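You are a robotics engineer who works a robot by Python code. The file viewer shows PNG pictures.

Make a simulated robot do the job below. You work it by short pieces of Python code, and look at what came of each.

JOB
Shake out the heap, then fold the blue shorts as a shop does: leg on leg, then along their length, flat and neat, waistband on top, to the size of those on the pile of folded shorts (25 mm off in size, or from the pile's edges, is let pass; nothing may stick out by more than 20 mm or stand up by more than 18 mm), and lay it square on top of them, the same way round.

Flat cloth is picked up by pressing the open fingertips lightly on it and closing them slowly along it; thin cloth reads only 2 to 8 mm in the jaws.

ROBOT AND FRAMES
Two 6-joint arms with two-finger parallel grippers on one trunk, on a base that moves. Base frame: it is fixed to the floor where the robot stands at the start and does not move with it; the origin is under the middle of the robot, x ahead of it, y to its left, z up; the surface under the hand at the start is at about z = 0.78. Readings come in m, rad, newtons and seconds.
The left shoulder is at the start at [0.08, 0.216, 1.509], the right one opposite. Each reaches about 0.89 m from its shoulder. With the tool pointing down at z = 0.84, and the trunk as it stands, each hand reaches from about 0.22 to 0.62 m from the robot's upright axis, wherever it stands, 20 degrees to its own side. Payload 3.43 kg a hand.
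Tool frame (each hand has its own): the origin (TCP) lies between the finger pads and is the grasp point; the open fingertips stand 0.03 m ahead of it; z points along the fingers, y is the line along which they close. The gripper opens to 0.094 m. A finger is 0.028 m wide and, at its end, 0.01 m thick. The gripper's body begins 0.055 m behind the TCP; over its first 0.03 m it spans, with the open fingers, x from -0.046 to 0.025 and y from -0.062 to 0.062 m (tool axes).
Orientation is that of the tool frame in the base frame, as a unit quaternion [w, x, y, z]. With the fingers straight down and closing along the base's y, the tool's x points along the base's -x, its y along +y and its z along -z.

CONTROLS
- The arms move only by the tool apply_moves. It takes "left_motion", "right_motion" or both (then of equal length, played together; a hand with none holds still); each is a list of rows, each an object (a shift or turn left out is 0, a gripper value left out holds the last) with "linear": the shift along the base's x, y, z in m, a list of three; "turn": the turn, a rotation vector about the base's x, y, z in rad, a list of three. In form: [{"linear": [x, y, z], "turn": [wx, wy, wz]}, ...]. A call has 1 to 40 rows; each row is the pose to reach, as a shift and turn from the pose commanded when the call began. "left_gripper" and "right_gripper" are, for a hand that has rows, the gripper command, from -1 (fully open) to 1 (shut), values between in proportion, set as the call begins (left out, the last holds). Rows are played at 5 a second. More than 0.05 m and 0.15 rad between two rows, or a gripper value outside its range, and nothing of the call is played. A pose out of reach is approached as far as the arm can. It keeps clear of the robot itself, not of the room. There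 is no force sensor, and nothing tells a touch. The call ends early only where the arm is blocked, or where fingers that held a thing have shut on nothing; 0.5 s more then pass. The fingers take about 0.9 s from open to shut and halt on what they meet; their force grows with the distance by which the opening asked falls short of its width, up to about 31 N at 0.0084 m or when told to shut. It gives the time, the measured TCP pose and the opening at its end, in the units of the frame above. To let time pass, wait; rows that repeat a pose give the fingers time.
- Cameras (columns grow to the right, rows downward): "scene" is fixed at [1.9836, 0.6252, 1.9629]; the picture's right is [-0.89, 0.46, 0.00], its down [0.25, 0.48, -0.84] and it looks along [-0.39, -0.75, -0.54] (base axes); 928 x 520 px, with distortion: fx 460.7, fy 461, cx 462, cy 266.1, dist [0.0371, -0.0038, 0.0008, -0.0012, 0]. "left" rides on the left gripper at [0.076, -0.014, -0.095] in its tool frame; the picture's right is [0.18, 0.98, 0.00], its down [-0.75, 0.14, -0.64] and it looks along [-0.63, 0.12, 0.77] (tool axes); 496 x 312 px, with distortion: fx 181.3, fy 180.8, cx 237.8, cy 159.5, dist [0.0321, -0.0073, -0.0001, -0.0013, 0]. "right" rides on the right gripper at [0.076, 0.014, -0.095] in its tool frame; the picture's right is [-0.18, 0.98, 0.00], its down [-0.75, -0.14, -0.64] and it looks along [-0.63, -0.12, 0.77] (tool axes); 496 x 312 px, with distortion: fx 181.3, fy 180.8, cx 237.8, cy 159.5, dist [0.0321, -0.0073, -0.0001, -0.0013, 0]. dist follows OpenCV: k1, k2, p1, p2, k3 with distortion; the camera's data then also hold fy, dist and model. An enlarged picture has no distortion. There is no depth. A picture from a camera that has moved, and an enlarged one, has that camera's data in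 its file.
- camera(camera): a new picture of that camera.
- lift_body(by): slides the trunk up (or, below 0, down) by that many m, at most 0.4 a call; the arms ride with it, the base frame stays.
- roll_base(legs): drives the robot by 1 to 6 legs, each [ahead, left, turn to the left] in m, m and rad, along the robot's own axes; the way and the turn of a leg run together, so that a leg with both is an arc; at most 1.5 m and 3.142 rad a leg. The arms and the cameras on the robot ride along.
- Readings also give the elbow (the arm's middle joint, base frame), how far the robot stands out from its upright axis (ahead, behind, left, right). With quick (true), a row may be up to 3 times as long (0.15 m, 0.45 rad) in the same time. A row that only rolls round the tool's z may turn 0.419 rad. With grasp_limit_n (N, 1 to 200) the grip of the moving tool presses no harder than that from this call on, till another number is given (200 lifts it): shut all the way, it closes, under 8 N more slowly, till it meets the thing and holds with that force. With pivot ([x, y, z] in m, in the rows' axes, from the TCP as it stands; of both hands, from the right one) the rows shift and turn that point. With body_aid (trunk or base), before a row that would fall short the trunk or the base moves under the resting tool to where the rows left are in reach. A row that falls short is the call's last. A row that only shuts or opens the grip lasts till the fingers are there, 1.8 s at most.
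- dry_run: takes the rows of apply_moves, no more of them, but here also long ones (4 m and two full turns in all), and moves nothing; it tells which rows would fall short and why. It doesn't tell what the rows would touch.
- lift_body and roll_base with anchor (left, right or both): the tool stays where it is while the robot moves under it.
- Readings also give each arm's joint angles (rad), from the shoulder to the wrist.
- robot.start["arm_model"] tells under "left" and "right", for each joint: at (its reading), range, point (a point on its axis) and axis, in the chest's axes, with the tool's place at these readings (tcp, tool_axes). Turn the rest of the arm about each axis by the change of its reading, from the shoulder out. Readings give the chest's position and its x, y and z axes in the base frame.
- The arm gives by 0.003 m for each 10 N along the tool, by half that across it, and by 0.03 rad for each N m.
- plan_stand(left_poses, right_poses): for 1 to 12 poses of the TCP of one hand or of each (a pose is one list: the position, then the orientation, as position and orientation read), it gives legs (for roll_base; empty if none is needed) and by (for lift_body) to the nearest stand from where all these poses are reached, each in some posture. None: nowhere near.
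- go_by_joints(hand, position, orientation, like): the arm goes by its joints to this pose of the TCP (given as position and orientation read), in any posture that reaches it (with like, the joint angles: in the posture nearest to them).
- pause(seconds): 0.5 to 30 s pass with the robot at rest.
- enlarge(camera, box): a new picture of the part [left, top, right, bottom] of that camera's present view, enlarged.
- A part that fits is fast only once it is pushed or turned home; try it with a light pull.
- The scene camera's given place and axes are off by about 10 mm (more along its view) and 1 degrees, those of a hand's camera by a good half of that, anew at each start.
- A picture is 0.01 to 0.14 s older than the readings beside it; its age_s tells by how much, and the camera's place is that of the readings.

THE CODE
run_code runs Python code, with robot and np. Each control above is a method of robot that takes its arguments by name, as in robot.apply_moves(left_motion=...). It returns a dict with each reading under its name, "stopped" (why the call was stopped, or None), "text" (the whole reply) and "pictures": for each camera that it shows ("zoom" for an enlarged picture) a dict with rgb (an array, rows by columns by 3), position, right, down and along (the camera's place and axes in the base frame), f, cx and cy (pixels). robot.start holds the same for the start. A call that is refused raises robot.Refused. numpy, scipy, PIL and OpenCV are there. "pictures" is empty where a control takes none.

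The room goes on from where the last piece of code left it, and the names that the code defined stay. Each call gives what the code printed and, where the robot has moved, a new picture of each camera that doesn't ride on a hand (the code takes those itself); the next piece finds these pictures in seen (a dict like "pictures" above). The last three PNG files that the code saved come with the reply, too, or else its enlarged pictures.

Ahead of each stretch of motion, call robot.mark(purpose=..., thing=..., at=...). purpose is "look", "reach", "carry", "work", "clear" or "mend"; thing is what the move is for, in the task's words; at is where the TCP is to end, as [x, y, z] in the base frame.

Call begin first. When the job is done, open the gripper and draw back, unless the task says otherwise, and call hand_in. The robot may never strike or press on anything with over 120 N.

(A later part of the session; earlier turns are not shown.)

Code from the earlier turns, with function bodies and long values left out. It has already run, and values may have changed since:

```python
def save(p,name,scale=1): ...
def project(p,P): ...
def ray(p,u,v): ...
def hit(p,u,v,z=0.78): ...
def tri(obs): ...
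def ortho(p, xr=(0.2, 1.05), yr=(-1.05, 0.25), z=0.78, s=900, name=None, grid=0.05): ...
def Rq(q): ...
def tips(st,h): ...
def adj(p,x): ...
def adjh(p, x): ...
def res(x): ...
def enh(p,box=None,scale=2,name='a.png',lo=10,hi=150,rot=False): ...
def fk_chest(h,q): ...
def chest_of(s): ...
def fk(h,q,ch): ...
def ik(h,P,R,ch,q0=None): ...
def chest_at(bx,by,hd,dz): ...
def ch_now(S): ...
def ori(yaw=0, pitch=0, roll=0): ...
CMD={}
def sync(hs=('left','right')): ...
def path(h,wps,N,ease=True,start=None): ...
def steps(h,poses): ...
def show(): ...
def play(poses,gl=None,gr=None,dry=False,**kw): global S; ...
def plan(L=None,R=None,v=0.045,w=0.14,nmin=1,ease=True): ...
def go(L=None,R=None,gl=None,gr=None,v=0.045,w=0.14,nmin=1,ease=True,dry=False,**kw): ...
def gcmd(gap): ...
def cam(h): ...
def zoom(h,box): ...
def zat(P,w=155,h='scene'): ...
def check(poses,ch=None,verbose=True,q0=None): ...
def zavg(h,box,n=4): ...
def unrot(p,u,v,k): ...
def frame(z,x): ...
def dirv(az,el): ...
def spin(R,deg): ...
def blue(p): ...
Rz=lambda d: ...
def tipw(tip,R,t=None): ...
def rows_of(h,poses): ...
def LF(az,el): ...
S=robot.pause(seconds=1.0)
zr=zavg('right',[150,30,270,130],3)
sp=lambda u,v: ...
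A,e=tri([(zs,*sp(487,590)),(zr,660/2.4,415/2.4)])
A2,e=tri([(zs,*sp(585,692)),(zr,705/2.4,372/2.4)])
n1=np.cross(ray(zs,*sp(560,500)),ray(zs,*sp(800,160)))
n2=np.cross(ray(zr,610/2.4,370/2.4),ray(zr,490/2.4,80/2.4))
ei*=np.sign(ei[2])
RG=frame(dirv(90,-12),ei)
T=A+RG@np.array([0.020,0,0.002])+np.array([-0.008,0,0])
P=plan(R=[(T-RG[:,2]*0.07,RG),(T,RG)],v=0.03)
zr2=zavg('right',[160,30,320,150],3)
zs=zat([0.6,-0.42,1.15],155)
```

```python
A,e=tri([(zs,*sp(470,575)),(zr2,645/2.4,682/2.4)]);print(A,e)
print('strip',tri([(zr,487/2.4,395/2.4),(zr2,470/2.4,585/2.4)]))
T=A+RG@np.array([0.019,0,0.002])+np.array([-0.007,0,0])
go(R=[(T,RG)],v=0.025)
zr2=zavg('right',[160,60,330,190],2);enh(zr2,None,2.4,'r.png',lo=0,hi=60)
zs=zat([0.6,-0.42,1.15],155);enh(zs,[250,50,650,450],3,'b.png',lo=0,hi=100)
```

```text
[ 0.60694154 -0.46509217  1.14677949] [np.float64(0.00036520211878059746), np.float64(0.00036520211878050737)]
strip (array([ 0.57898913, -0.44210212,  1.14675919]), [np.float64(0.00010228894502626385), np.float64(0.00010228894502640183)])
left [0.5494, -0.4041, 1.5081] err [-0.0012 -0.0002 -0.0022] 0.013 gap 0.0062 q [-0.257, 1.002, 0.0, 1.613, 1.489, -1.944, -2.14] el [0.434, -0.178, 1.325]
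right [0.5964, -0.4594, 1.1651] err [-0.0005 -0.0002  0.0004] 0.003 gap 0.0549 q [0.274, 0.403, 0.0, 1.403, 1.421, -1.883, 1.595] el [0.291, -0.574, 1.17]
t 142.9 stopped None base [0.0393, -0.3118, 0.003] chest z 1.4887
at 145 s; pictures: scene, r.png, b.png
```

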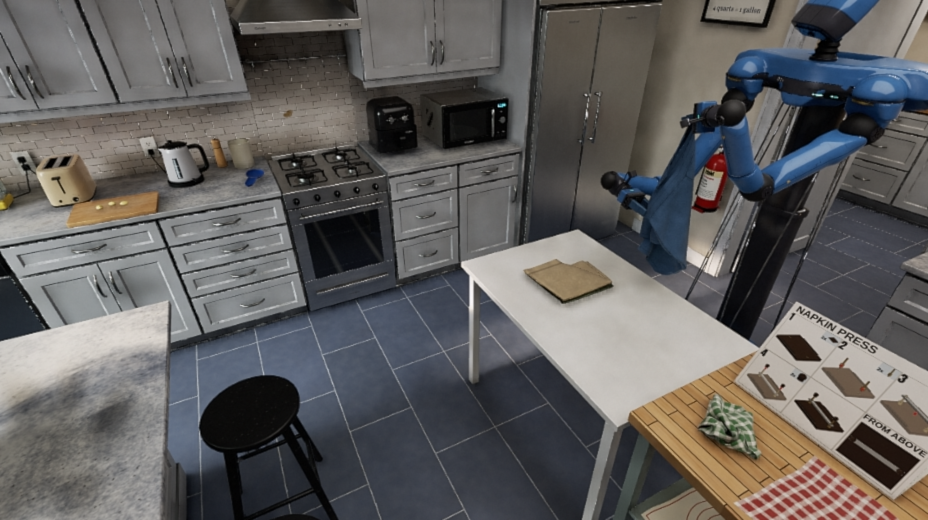

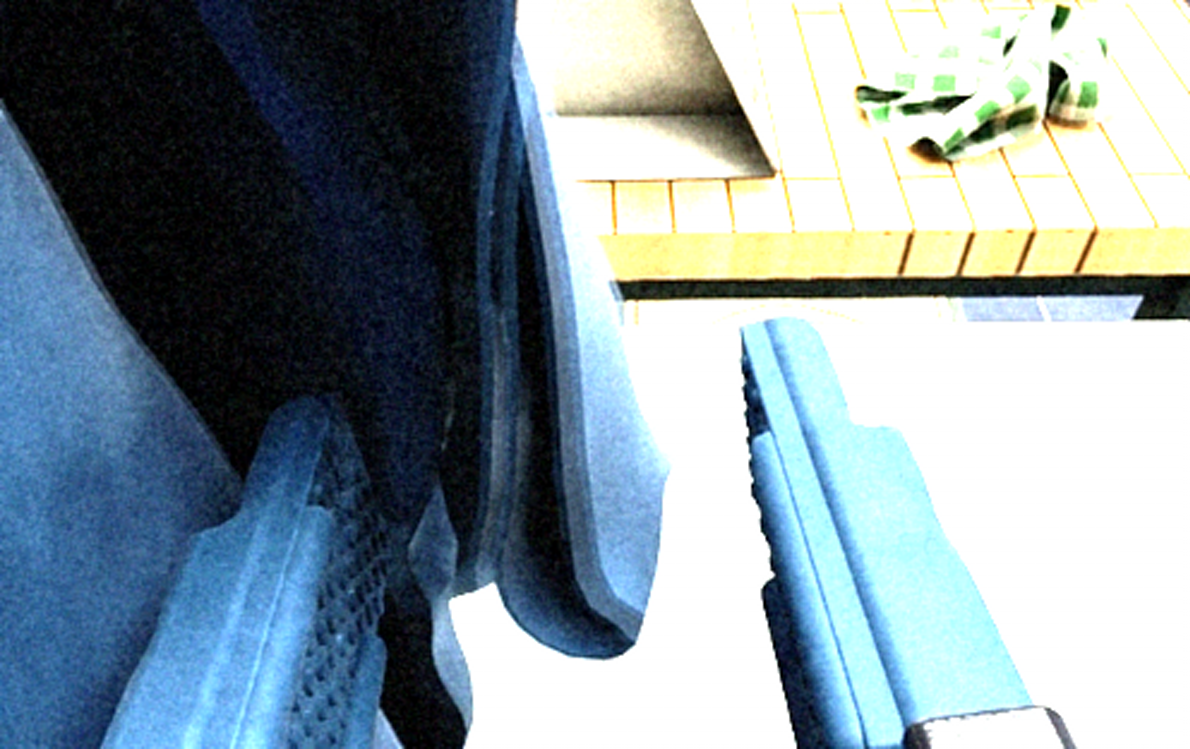

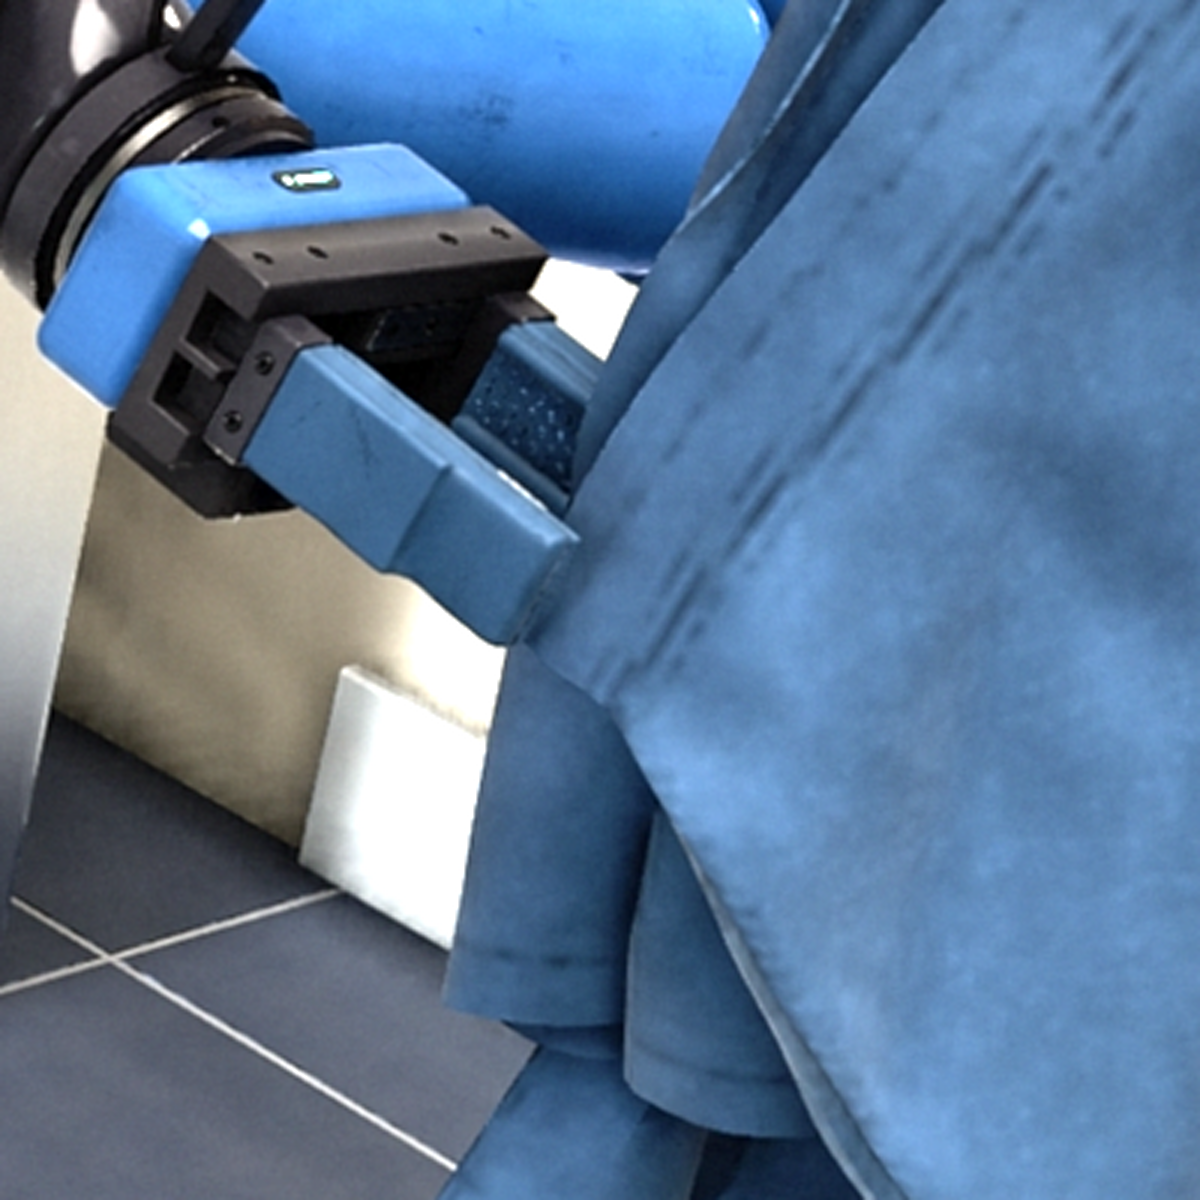

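```python
robot.mark(purpose='mend',thing='blue shorts: keep the other seam out of the jaws',at=[float(a) for a in T+[0.011,0,0]])
T2=T+np.array([0.011,0,0])
go(R=[(T-RG[:,2]*0.019+[0.004,0,0],RG)],v=0.02)
play({'right':[(T2-RG[:,2]*0.019,RG)]*3+[(T2-RG[:,2]*0.010,RG),(T2,RG)]},gr=gcmd(0.027))
zr2=zavg('right',[160,60,330,190],2);enh(zr2,None,2.4,'r.png',lo=0,hi=60)
zs=zat([0.6,-0.42,1.15],155);enh(zs,[250,50,650,450],3,'b.png',lo=0,hi=100)
```

```text
left [0.5495, -0.4045, 1.508] err [-0.0011 -0.0006 -0.0023] 0.013 gap 0.0062 q [-0.257, 1.002, 0.0, 1.613, 1.489, -1.944, -2.142] el [0.434, -0.178, 1.325]
right [0.6005, -0.4782, 1.1684] err [-0.0004 -0.0004 -0.0003] 0.004 gap 0.0549 q [0.309, 0.433, 0.0, 1.368, 1.426, -1.913, 1.585] el [0.297, -0.583, 1.175]
t 145.9 stopped None base [0.0393, -0.3119, 0.001] chest z 1.4887
left [0.5495, -0.4036, 1.508] err [-0.0011  0.0003 -0.0023] 0.013 gap 0.0062 q [-0.257, 1.002, 0.0, 1.613, 1.489, -1.944, -2.142] el [0.434, -0.178, 1.325]
right [0.6081, -0.4586, 1.1649] err [0.0002 0.0006 0.0002] 0.003 gap 0.027 q [0.269, 0.436, 0.0, 1.351, 1.414, -1.873, 1.576] el [0.301, -0.576, 1.176]
t 147.6 stopped None base [0.0393, -0.3118, 0.003] chest z 1.4887
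at 150 s; pictures: scene, r.png, b.png
```

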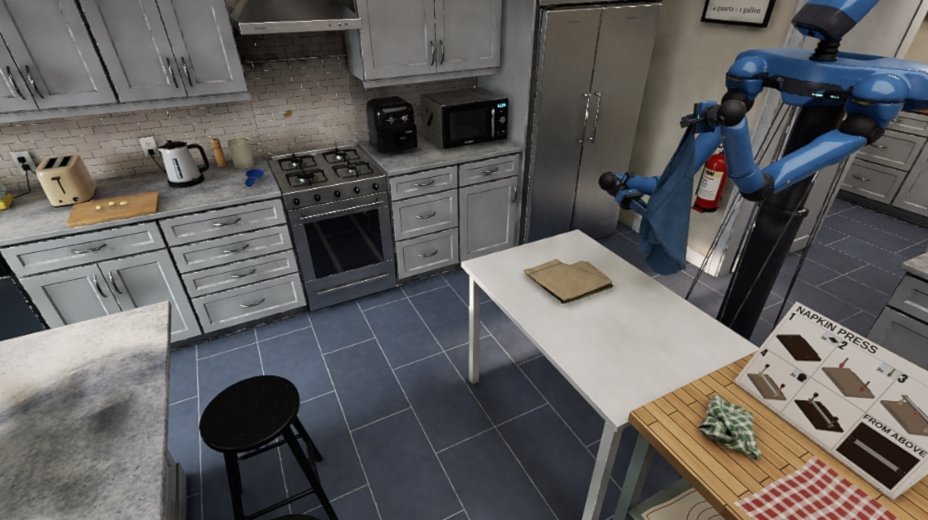

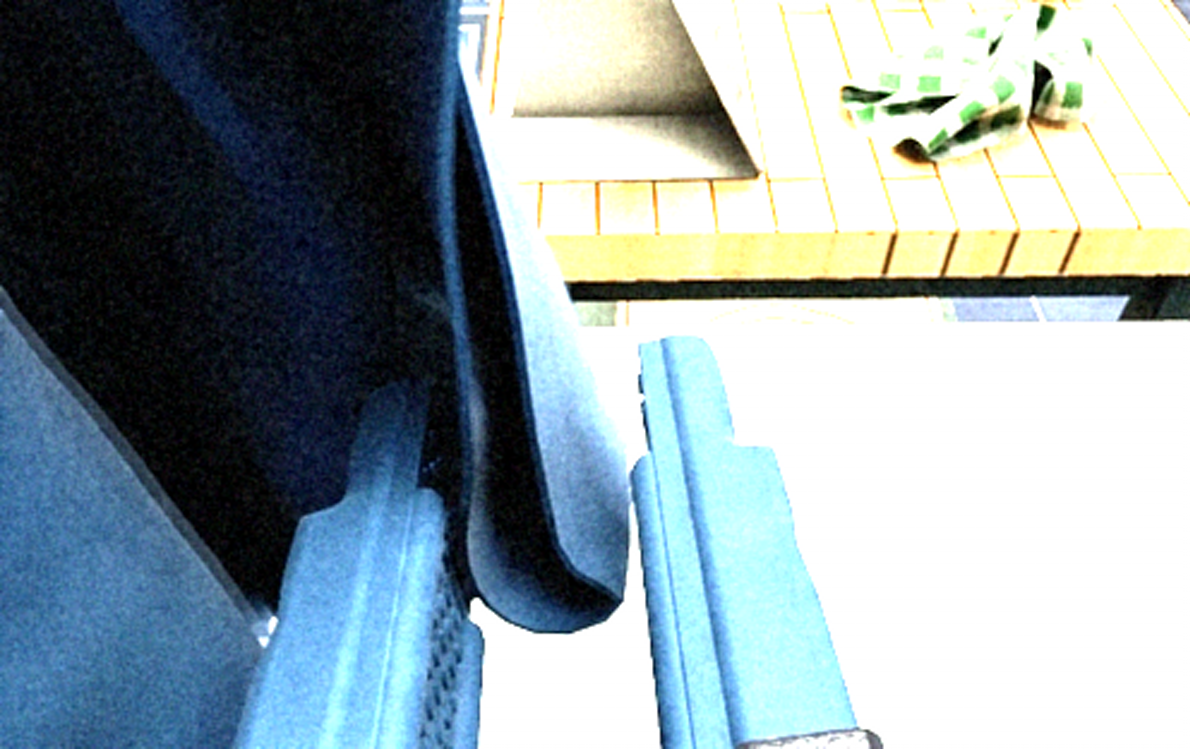

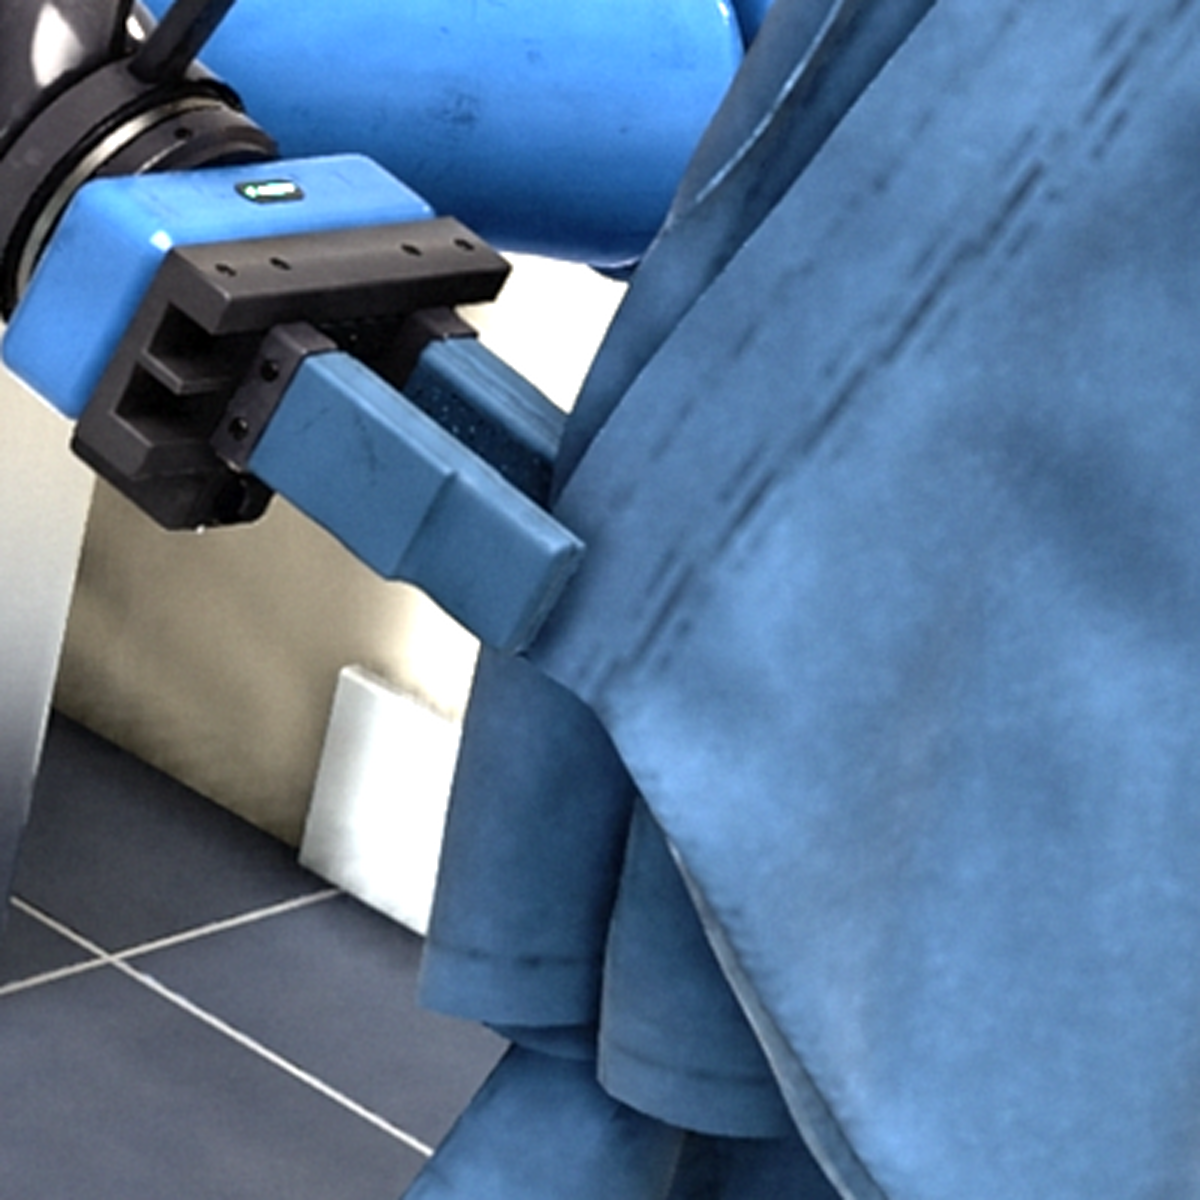

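```python
go(R=[(CMD['right'][0],None)],gr=1,nmin=1)
def RF(az,el,roll):
    # roll: 0 = tool x up, 90 = x to the tool's left, 180 = down, 270 = right
    z=dirv(az,el);up=frame(z,[0,0,1])[:,0];lf=dirv(az+90,0);r=np.radians(roll)
    return frame(z,up*np.cos(r)+lf*np.sin(r))
Lw=[tipw([0.59,-0.27,1.46],LF(-100,-20),1),tipw([0.63,-0.21,1.33],LF(-88,-18),2),tipw([0.64,-0.27,1.23],LF(-80,-15),3)]
Rw=[tipw([0.66,-0.48,1.27],RF(62,-20,60),1),tipw([0.70,-0.47,1.43],RF(50,-25,135),2),tipw([0.72,-0.41,1.515],RF(50,-28,220),3)]
P=plan(L=Lw,R=Rw,nmin=20);o=check(P)
print('hand dist',np.round([np.linalg.norm(a[0]+a[1][:,2]*0.03-b[0]-b[1][:,2]*0.03) for a,b in zip(P['left'],P['right'])],2))
r=play(P,dry=True)
if 'every row' in r['text'] and 0.004<S['right_finger_gap']<0.009:
    robot.mark(purpose='mend',thing='blue shorts: hang from the right hand to untwist the waistband',at=[float(a) for a in Rw[-1][0]])
    play(P)
    zs=zat([0.68,-0.33,1.3],300);enh(zs,None,1.4,'b.png',hi=130)
    rr=cam('right');enh(rr,None,2.4,'r.png',hi=130)
    l=cam('left');enh(l,None,2.4,'l.png',hi=130)
```

```text
left [0.5494, -0.4041, 1.508] err [-0.0012 -0.0002 -0.0023] 0.013 gap 0.0062 q [-0.257, 1.002, 0.0, 1.613, 1.489, -1.944, -2.142] el [0.434, -0.178, 1.325]
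right [0.6075, -0.459, 1.1644] err [-0.0004  0.0002 -0.0003] 0.004 gap 0.005 q [0.269, 0.435, 0.0, 1.351, 1.414, -1.873, 1.576] el [0.3, -0.576, 1.176]
t 151.0 stopped None base [0.0393, -0.3118, 0.003] chest z 1.4887
left N 38 err 0.0000 margin 0.00 dq 0.04 qmin [-0.24  0.44  0.    1.61  1.31 -2.   -2.65] qmax [ 0.21  1.01  0.    1.66  1.6  -1.63 -2.12] elbow zmin 1.17
right N 38 err 0.0000 margin 0.14 dq 0.12 qmin [ 0.09  0.44  0.    1.37  0.86 -1.87 -0.98] qmax [ 0.33  1.04  0.    1.9   1.41 -1.67  1.56] elbow zmin 1.17
hand dist [0.34 0.34 0.34 0.33 0.33 0.32 0.32 0.32 0.31 0.31 0.31 0.3  0.3  0.29
 0.28 0.28 0.27 0.26 0.26 0.26 0.27 0.27 0.28 0.29 0.29 0.3  0.3  0.3
 0.31 0.31 0.31 0.32 0.32 0.32 0.32 0.32 0.33 0.33]
every row is in reach
left [0.6358, -0.2451, 1.2439] err [ 0.0008 -0.0036  0.0061] 0.024 gap 0.0059 q [0.094, 0.429, 0.0, 1.637, 1.318, -1.609, -2.653] el [0.303, -0.078, 1.175]
right [0.7028, -0.4249, 1.5204] err [-0.0002  0.0054 -0.0087] 0.025 gap 0.0053 q [0.086, 1.019, 0.0, 1.78, 0.862, -1.852, -0.965] el [0.448, -0.554, 1.331]
t 160.2 stopped None base [0.0393, -0.3118, 0.003] chest z 1.4887
at 163 s; pictures: scene, b.png, r.png, l.png
```

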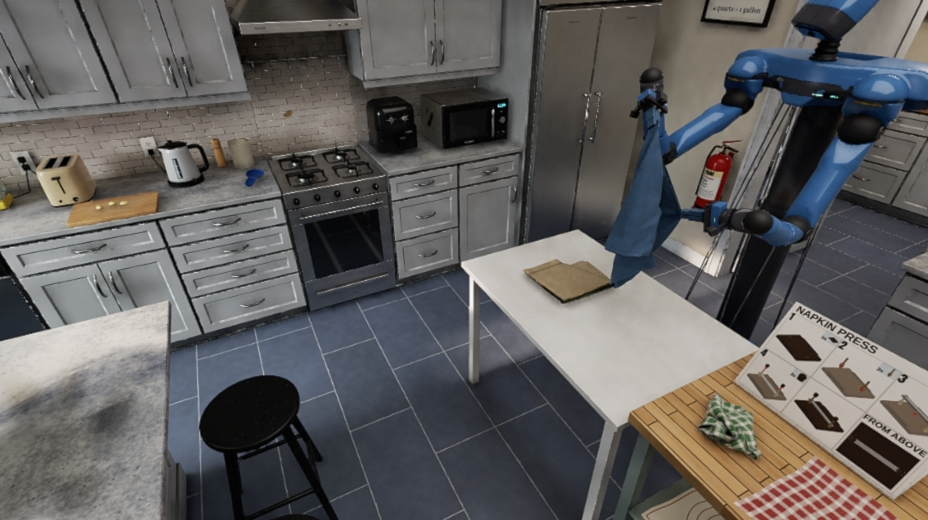

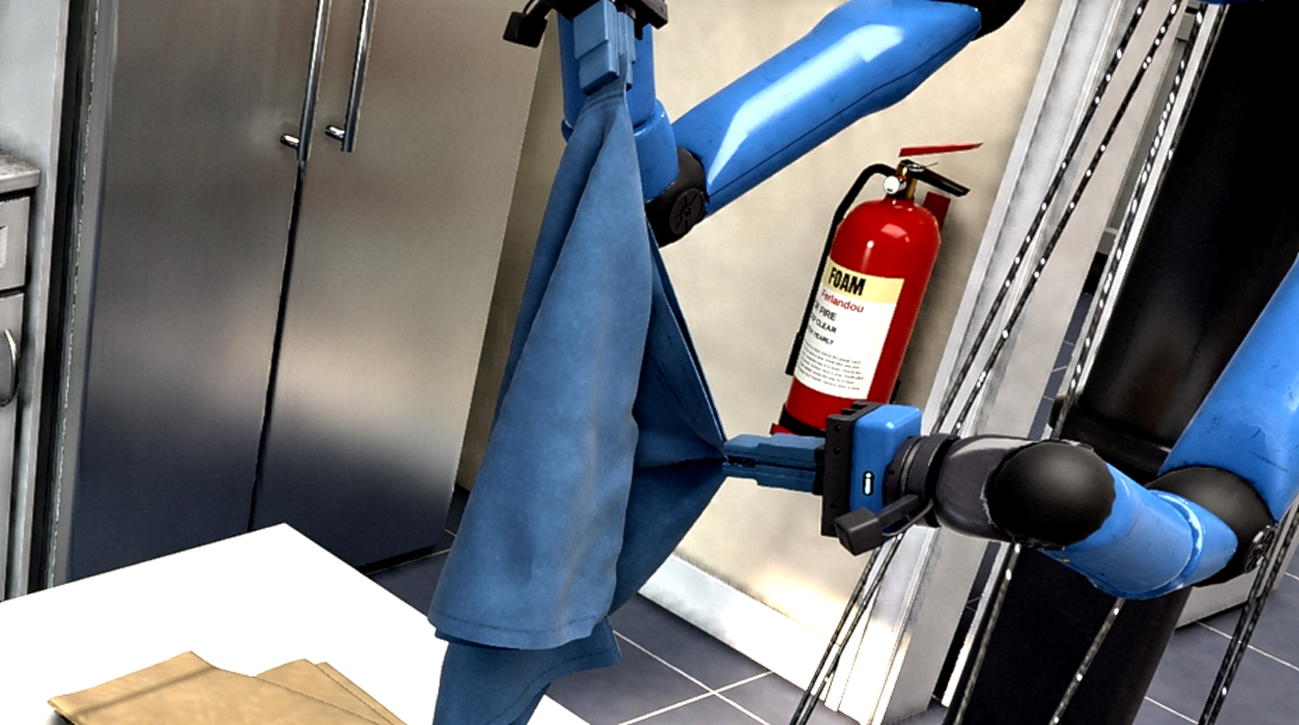

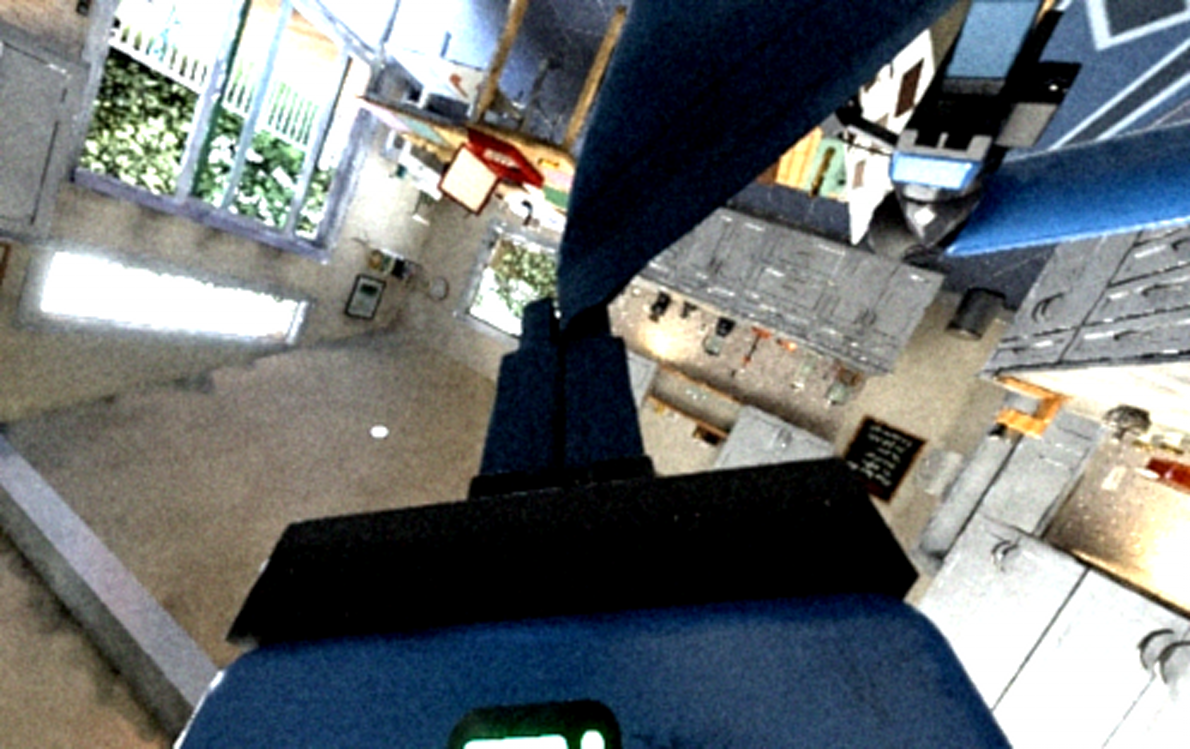

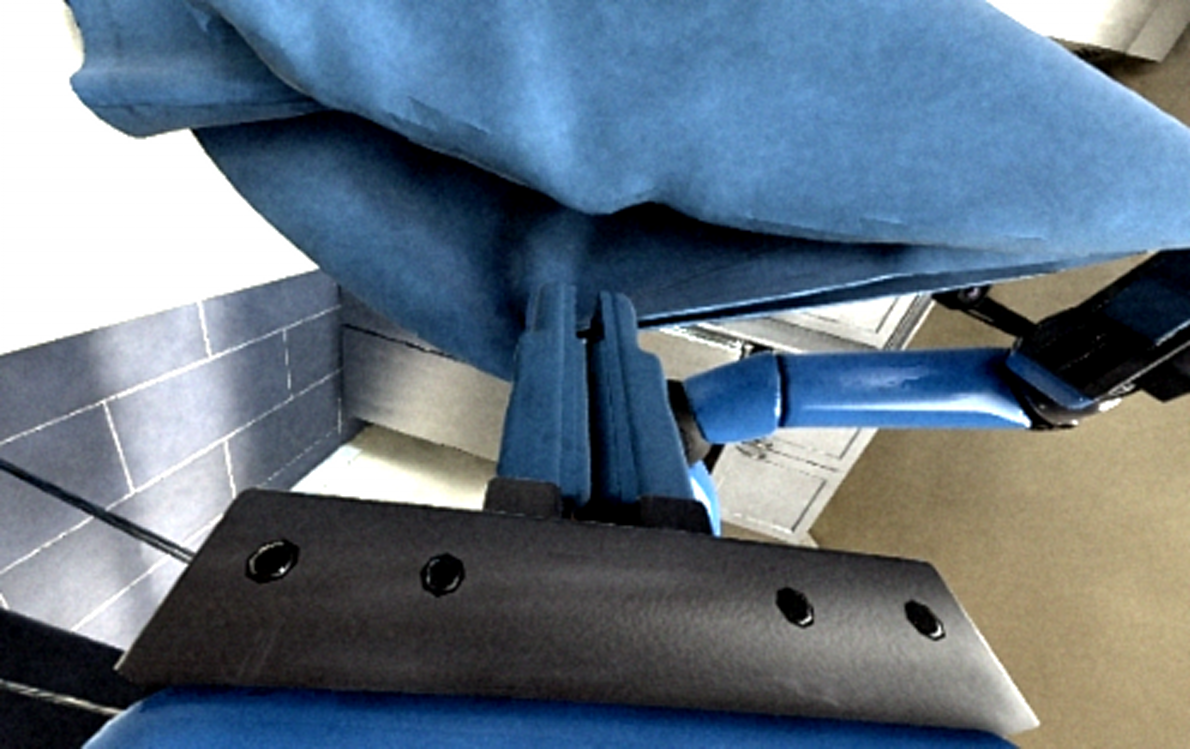

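```python
robot.mark(purpose='mend',thing='blue shorts: let go of the twisted corner',at=[0.62,-0.19,1.25])
p0,R0=CMD['left']
go(L=[(p0+[0.005,-0.02,0.025],R0)],nmin=2)
p0,R0=CMD['left']
P={'left':[(p0,R0)]*2+path('left',[(p0-R0[:,2]*0.05,spin(R0,-20)),([0.60,-0.20,1.25],RF(-80,-12,180))],14)};check(P)
play(P,gl=gcmd(0.055))
S=robot.pause(seconds=2.5);show()
zs=zat([0.66,-0.35,1.25],260);enh(zs,None,1.4,'b.png',hi=130)
l=cam('left');enh(l,None,2.4,'l.png',hi=130,rot=True)
```

```text
left [0.6385, -0.2621, 1.2618] err [-0.0015 -0.0006 -0.001 ] 0.012 gap 0.0062 q [0.056, 0.461, 0.0, 1.667, 1.278, -1.611, -2.583] el [0.313, -0.084, 1.181]
right [0.7028, -0.4301, 1.5279] err [-0.0002  0.0002 -0.0012] 0.004 gap 0.005 q [0.091, 1.033, 0.0, 1.785, 0.853, -1.855, -0.974] el [0.449, -0.556, 1.335]
t 164.0 stopped None base [0.0393, -0.3119, 0.001] chest z 1.4887
left N 16 err 0.0000 margin 0.29 dq 0.14 qmin [ 0.06  0.37  0.    1.65  1.29 -1.72 -2.58] qmax [ 0.21  0.48  0.    1.74  1.41 -1.61 -1.05] elbow zmin 1.16
left [0.5989, -0.2003, 1.248] err [-0.0011 -0.0003 -0.002 ] 0.013 gap 0.0546 q [0.202, 0.363, 0.0, 1.74, 1.405, -1.714, -1.056] el [0.279, -0.0621, 1.163]
right [0.7029, -0.4302, 1.5285] err [-0.0001  0.0001 -0.0006] 0.004 gap 0.005 q [0.093, 1.033, 0.0, 1.785, 0.853, -1.855, -0.972] el [0.45, -0.556, 1.335]
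t 168.6 stopped None base [0.0393, -0.3118, 0.003] chest z 1.4887
left [0.5987, -0.1999, 1.2475] err [-0.0013  0.0001 -0.0025] 0.012 gap 0.0546 q [0.204, 0.361, 0.0, 1.738, 1.405, -1.716, -1.059] el [0.279, -0.0621, 1.163]
right [0.703, -0.4303, 1.5285] err [ 0.     -0.     -0.0006] 0.004 gap 0.005 q [0.093, 1.033, 0.0, 1.785, 0.853, -1.855, -0.972] el [0.45, -0.556, 1.335]
t 171.4 stopped None base [0.0393, -0.3118, 0.003] chest z 1.4887
at 173 s; pictures: scene, b.png, l.png
```

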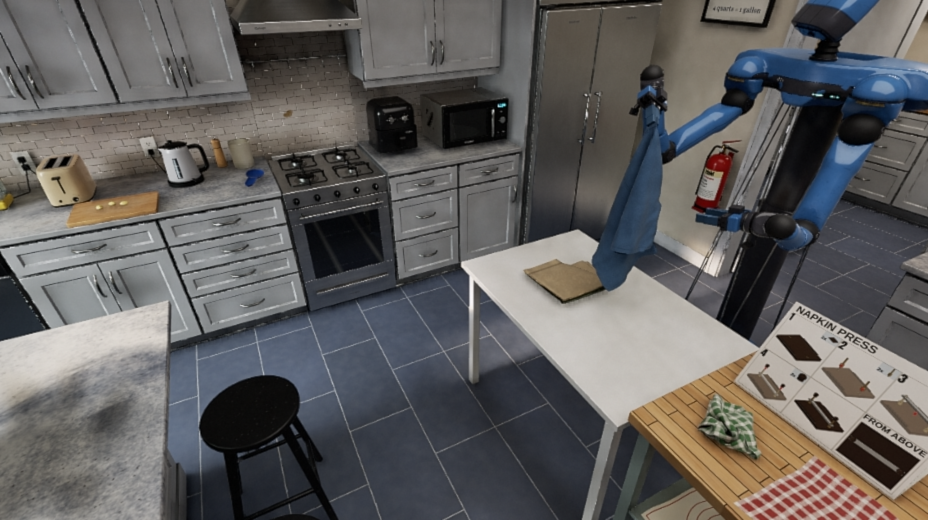

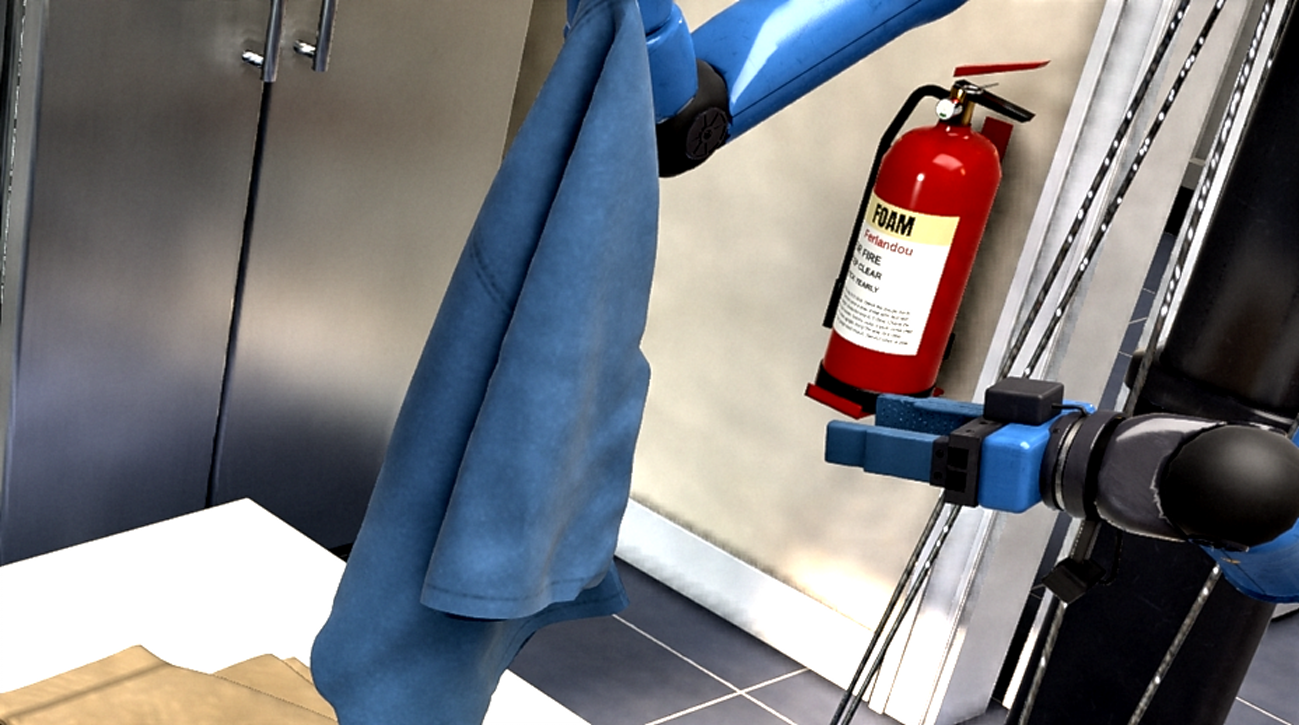

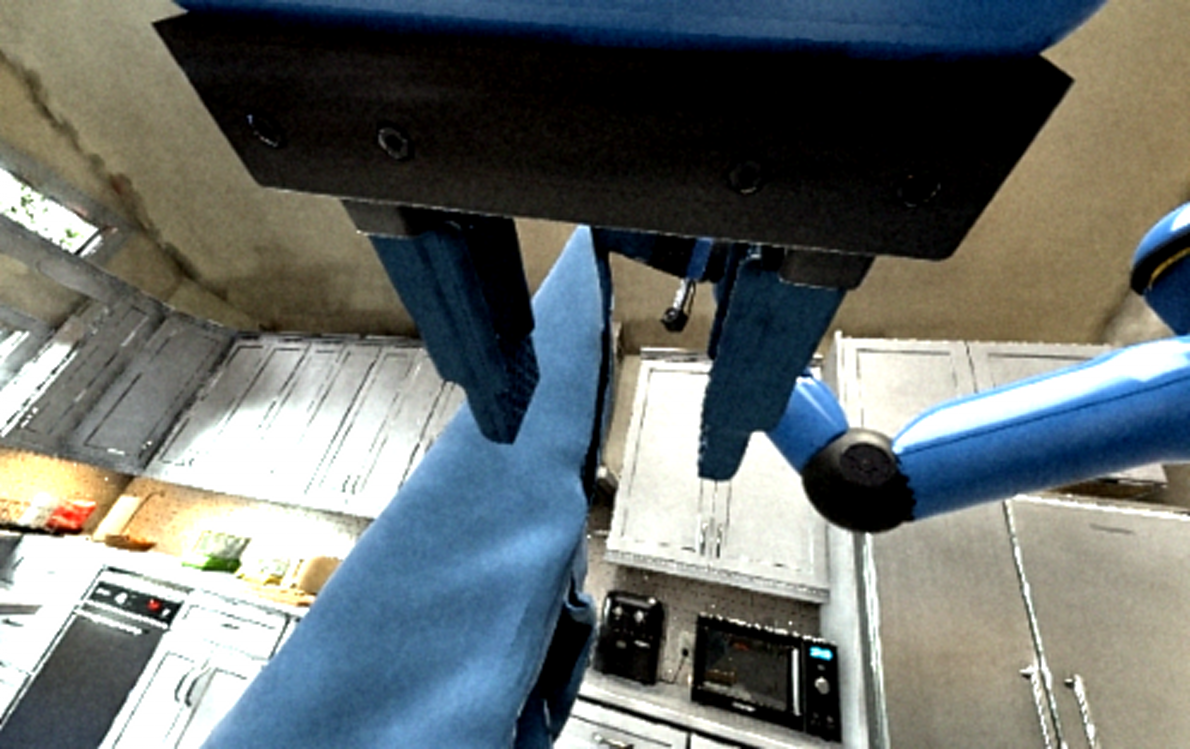

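```python
zl=zavg('left',[190,0,330,130],3);enh(zl,None,2.4,'l.png',lo=0,hi=90,rot=True)
zs=zat([0.70,-0.41,1.46],155);enh(zs,None,1.4,'b.png',hi=120)
rr=zavg('right',[130,0,400,170],3);enh(rr,None,2.4,'r.png',lo=0,hi=80,rot=True)
```

```text
at 180 s; pictures: l.png, b.png, r.png
```

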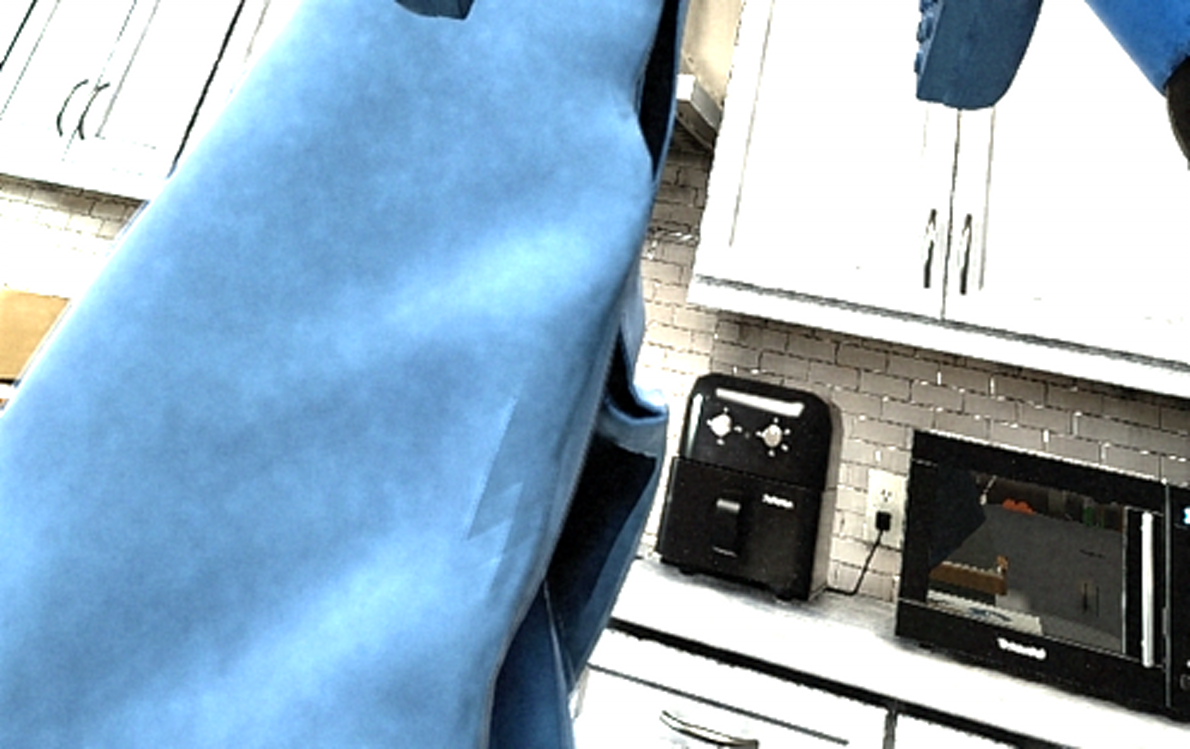

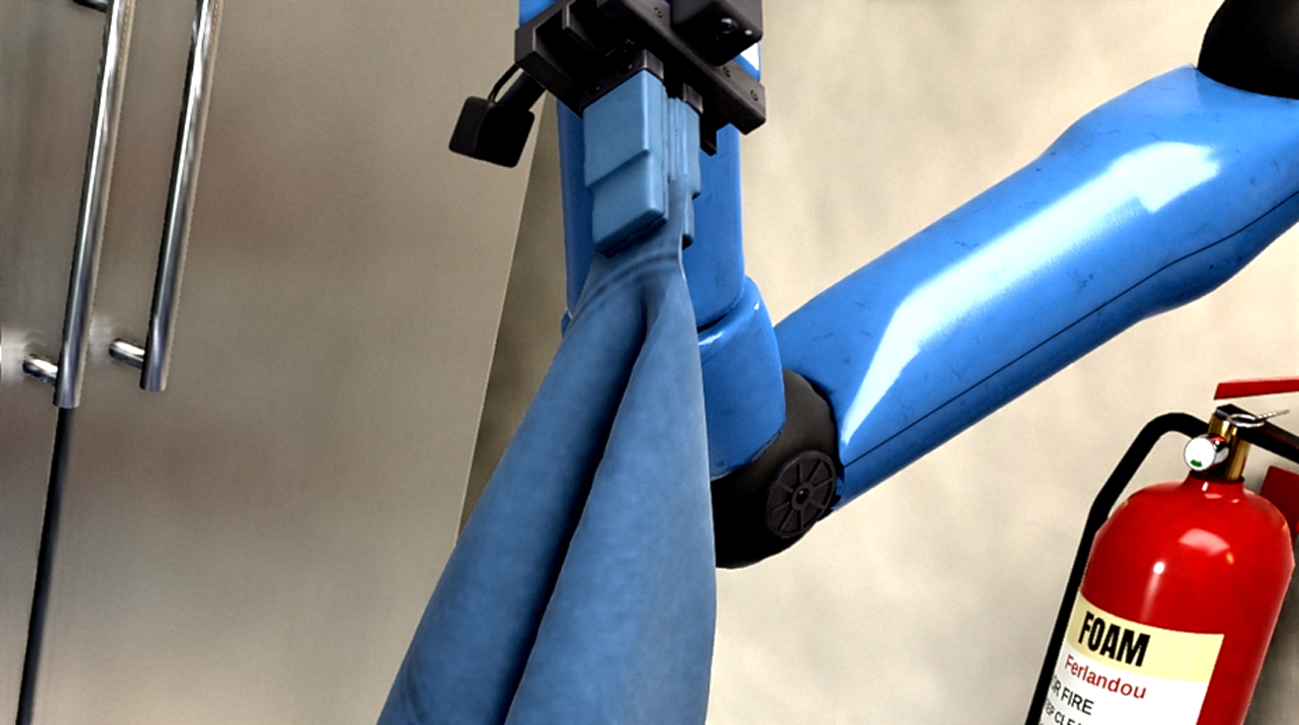

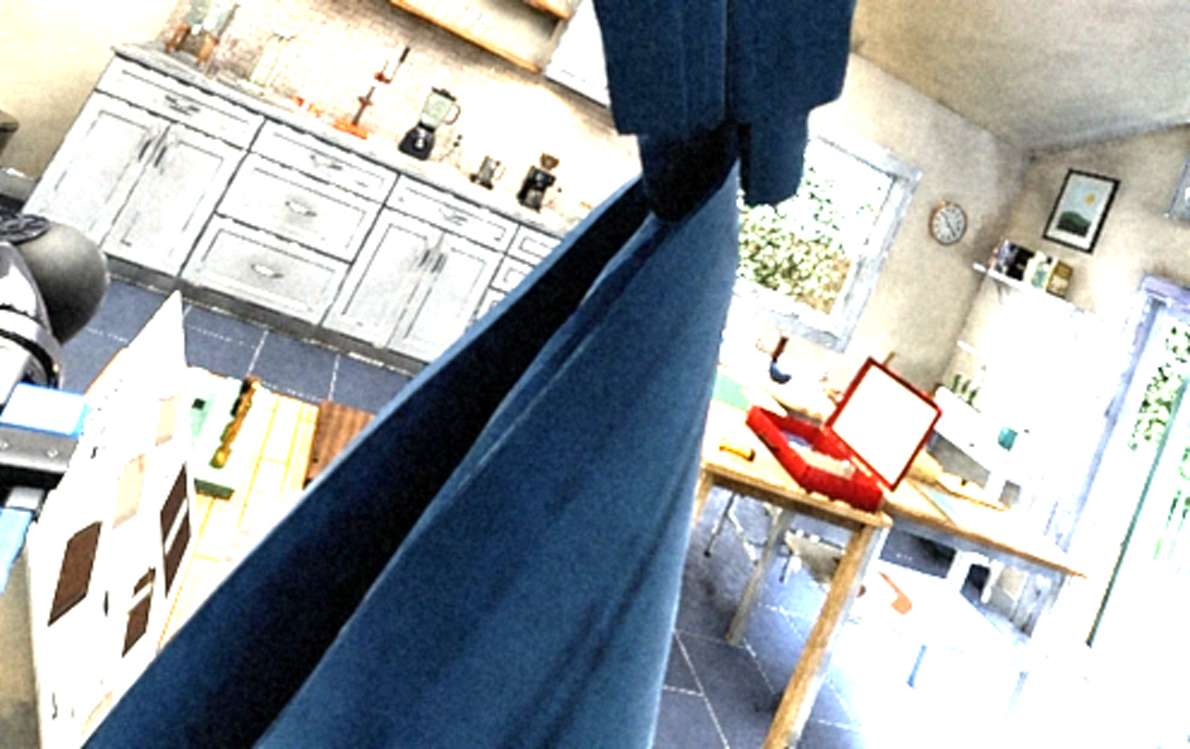

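```python
zl0=zl
P=plan(L=[([0.545,-0.33,1.215],RF(-50,-18,180))],nmin=6);check(P)
robot.mark(purpose='reach',thing='blue shorts, second waist corner',at=[0.545,-0.33,1.215])
play(P)
l=cam('left');enh(l,None,2.4,'a.png',hi=120,rot=True)
zl=zavg('left',[160,0,350,160],3);enh(zl,None,2.4,'l.png',lo=0,hi=80,rot=True)
```

```text
left N 6 err 0.0000 margin 0.36 dq 0.17 qmin [-0.28 -0.01  0.    1.82  0.65 -1.64 -1.01] qmax [ 0.17  0.31  0.    2.2   1.35 -1.09 -0.54] elbow zmin 1.12
left [0.5434, -0.3309, 1.2132] err [-0.0016 -0.0009 -0.0018] 0.012 gap 0.0546 q [-0.279, -0.019, 0.0, 2.203, 0.651, -1.094, -0.553] el [0.149, -0.104, 1.126]
right [0.7027, -0.4306, 1.5286] err [-0.0003 -0.0003 -0.0005] 0.004 gap 0.005 q [0.093, 1.033, 0.0, 1.785, 0.853, -1.855, -0.972] el [0.45, -0.556, 1.335]
t 181.2 stopped None base [0.0392, -0.3118, 0.003] chest z 1.4888
at 184 s; pictures: scene, a.png, l.png
```

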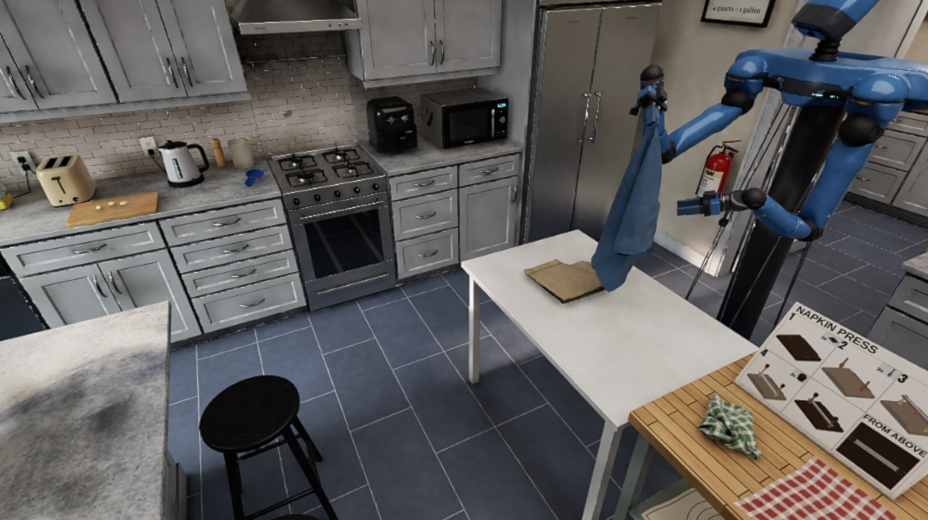

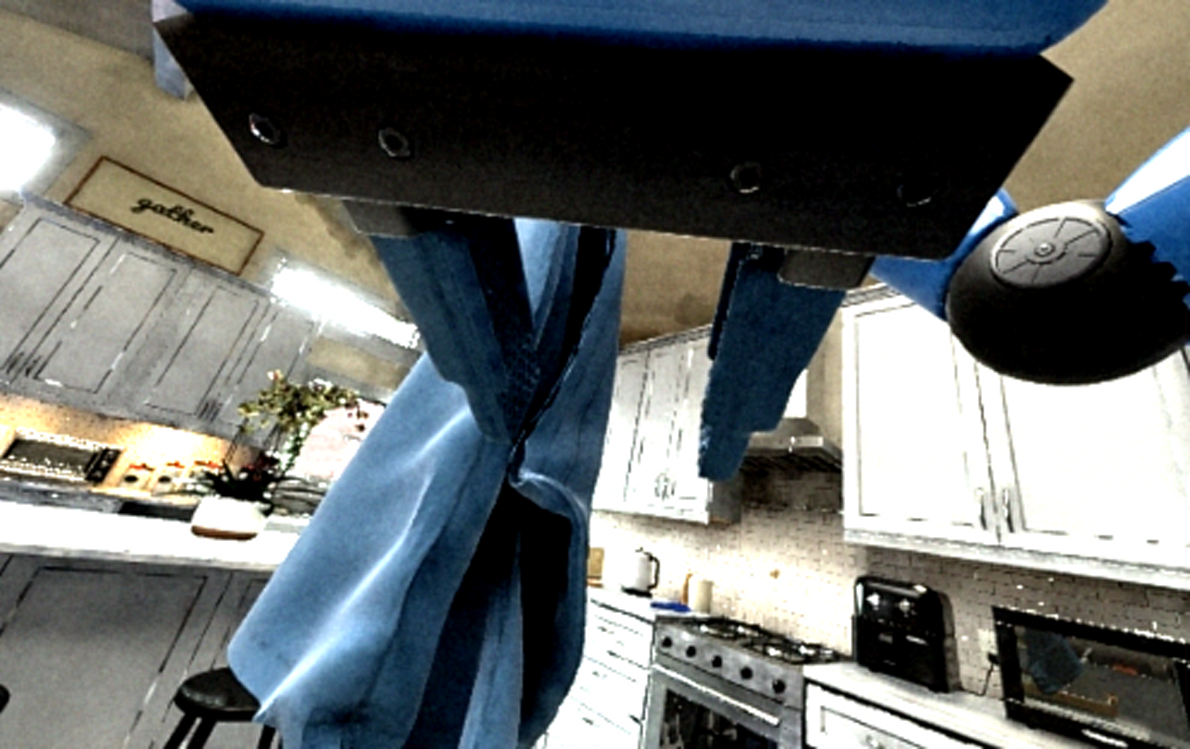

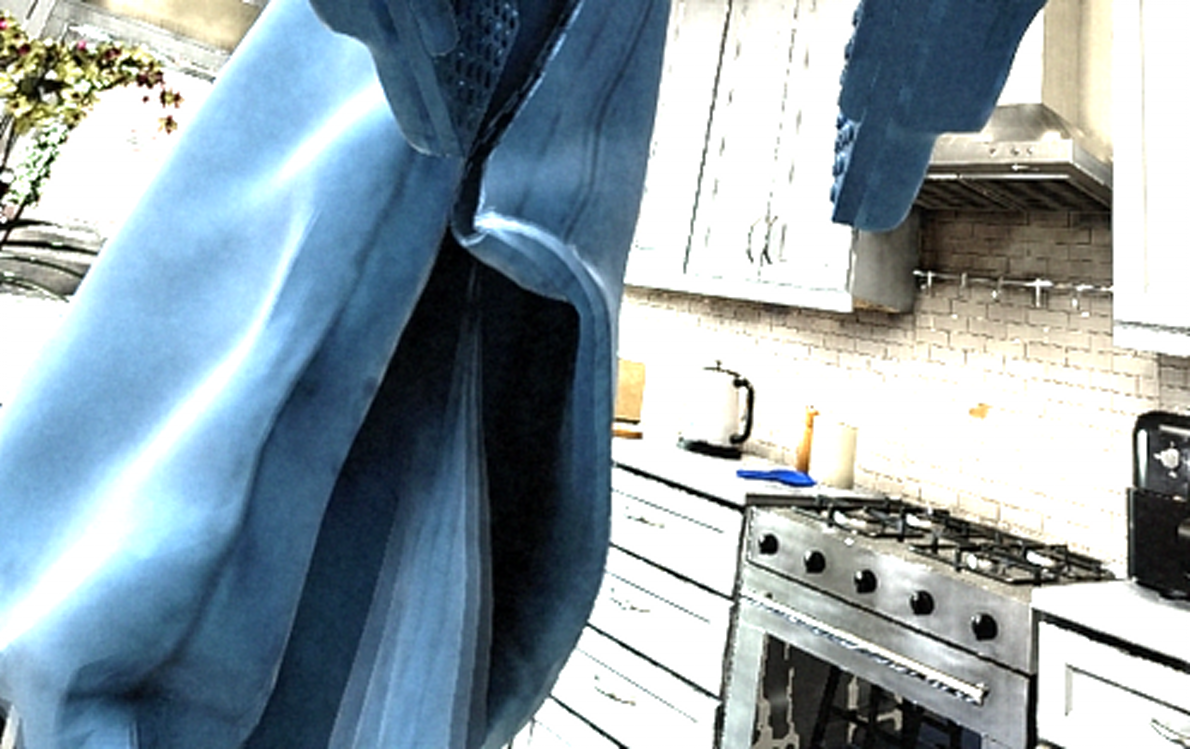

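```python
U=lambda p,u,v:(p,*unrot(p,u,v,2.4))
print('lip',tri([U(zl0,660,408),U(zl,487,218)]))
print('loop',tri([U(zl0,606,400),U(zl,458,232)]))
print('under',tri([U(zl0,655,456),U(zl,578,305)]))
def epi(p1,uv1,p2,poly,k=2.4):
    best=None
    for a,b in zip(poly,poly[1:]):
        for t in np.linspace(0,1,40):
            uv=np.array(a)*(1-t)+np.array(b)*t
            X,e=tri([U(p1,*uv1),U(p2,*uv)])
            if best is None or e[0]<best[0]:best=(e[0],X,uv)
    return np.round(best[1],3),round(best[0],4),np.round(best[2])
edge0=[(662,20),(635,110),(650,170),(625,310),(600,410),(548,570),(505,660),(490,749)]
for uv in[(460,170),(448,230),(410,310),(355,420),(300,590)]:print('A edge',uv,epi(zl,uv,zl0,edge0))
wb0=[(685,20),(660,170),(640,290),(636,380),(660,408)]
for uv in[(570,20),(520,100),(485,170)]:print('wb edge',uv,epi(zl,uv,zl0,wb0))
ss0=[(660,440),(655,490),(620,600),(575,690)]
for uv in[(600,330),(605,500),(580,630),(510,730)]:print('B seam',uv,epi(zl,uv,zl0,ss0))
```

```text
lip (array([ 0.63776942, -0.37149262,  1.18719647]), [np.float64(0.0021606163363582687), np.float64(0.0021606163363579543)])
loop (array([ 0.65226321, -0.37423553,  1.18504188]), [np.float64(0.0008013433020180787), np.float64(0.0008013433020181628)])
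under (array([ 0.64778949, -0.41375826,  1.17358382]), [np.float64(0.001037171368638763), np.float64(0.0010371713686386649)])
A edge (460, 170) (array([ 0.651, -0.37 ,  1.2  ]), np.float64(0.0001), array([621., 328.]))
A edge (448, 230) (array([ 0.652, -0.371,  1.186]), np.float64(0.0001), array([604., 392.]))
A edge (410, 310) (array([ 0.654, -0.368,  1.166]), np.float64(0.0001), array([575., 488.]))
A edge (355, 420) (array([ 0.657, -0.364,  1.142]), np.float64(0.0), array([526., 616.]))
A edge (300, 590) (array([ 0.658, -0.363,  1.114]), np.float64(0.0052), array([490., 749.]))
wb edge (570, 20) (array([ 0.657, -0.397,  1.252]), np.float64(0.0), array([666., 135.]))
wb edge (520, 100) (array([ 0.652, -0.383,  1.223]), np.float64(0.0), array([649., 238.]))
wb edge (485, 170) (array([ 0.648, -0.375,  1.202]), np.float64(0.0001), array([638., 325.]))
B seam (600, 330) (array([ 0.65 , -0.425,  1.169]), np.float64(0.0), array([657., 467.]))
B seam (605, 500) (array([ 0.664, -0.453,  1.124]), np.float64(0.0), array([602., 637.]))
B seam (580, 630) (array([ 0.667, -0.455,  1.101]), np.float64(0.0097), array([575., 690.]))
B seam (510, 730) (array([ 0.653, -0.42 ,  1.1  ]), np.float64(0.0201), array([575., 690.]))
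at 184 s; pictures: none, as the robot has not moved
```

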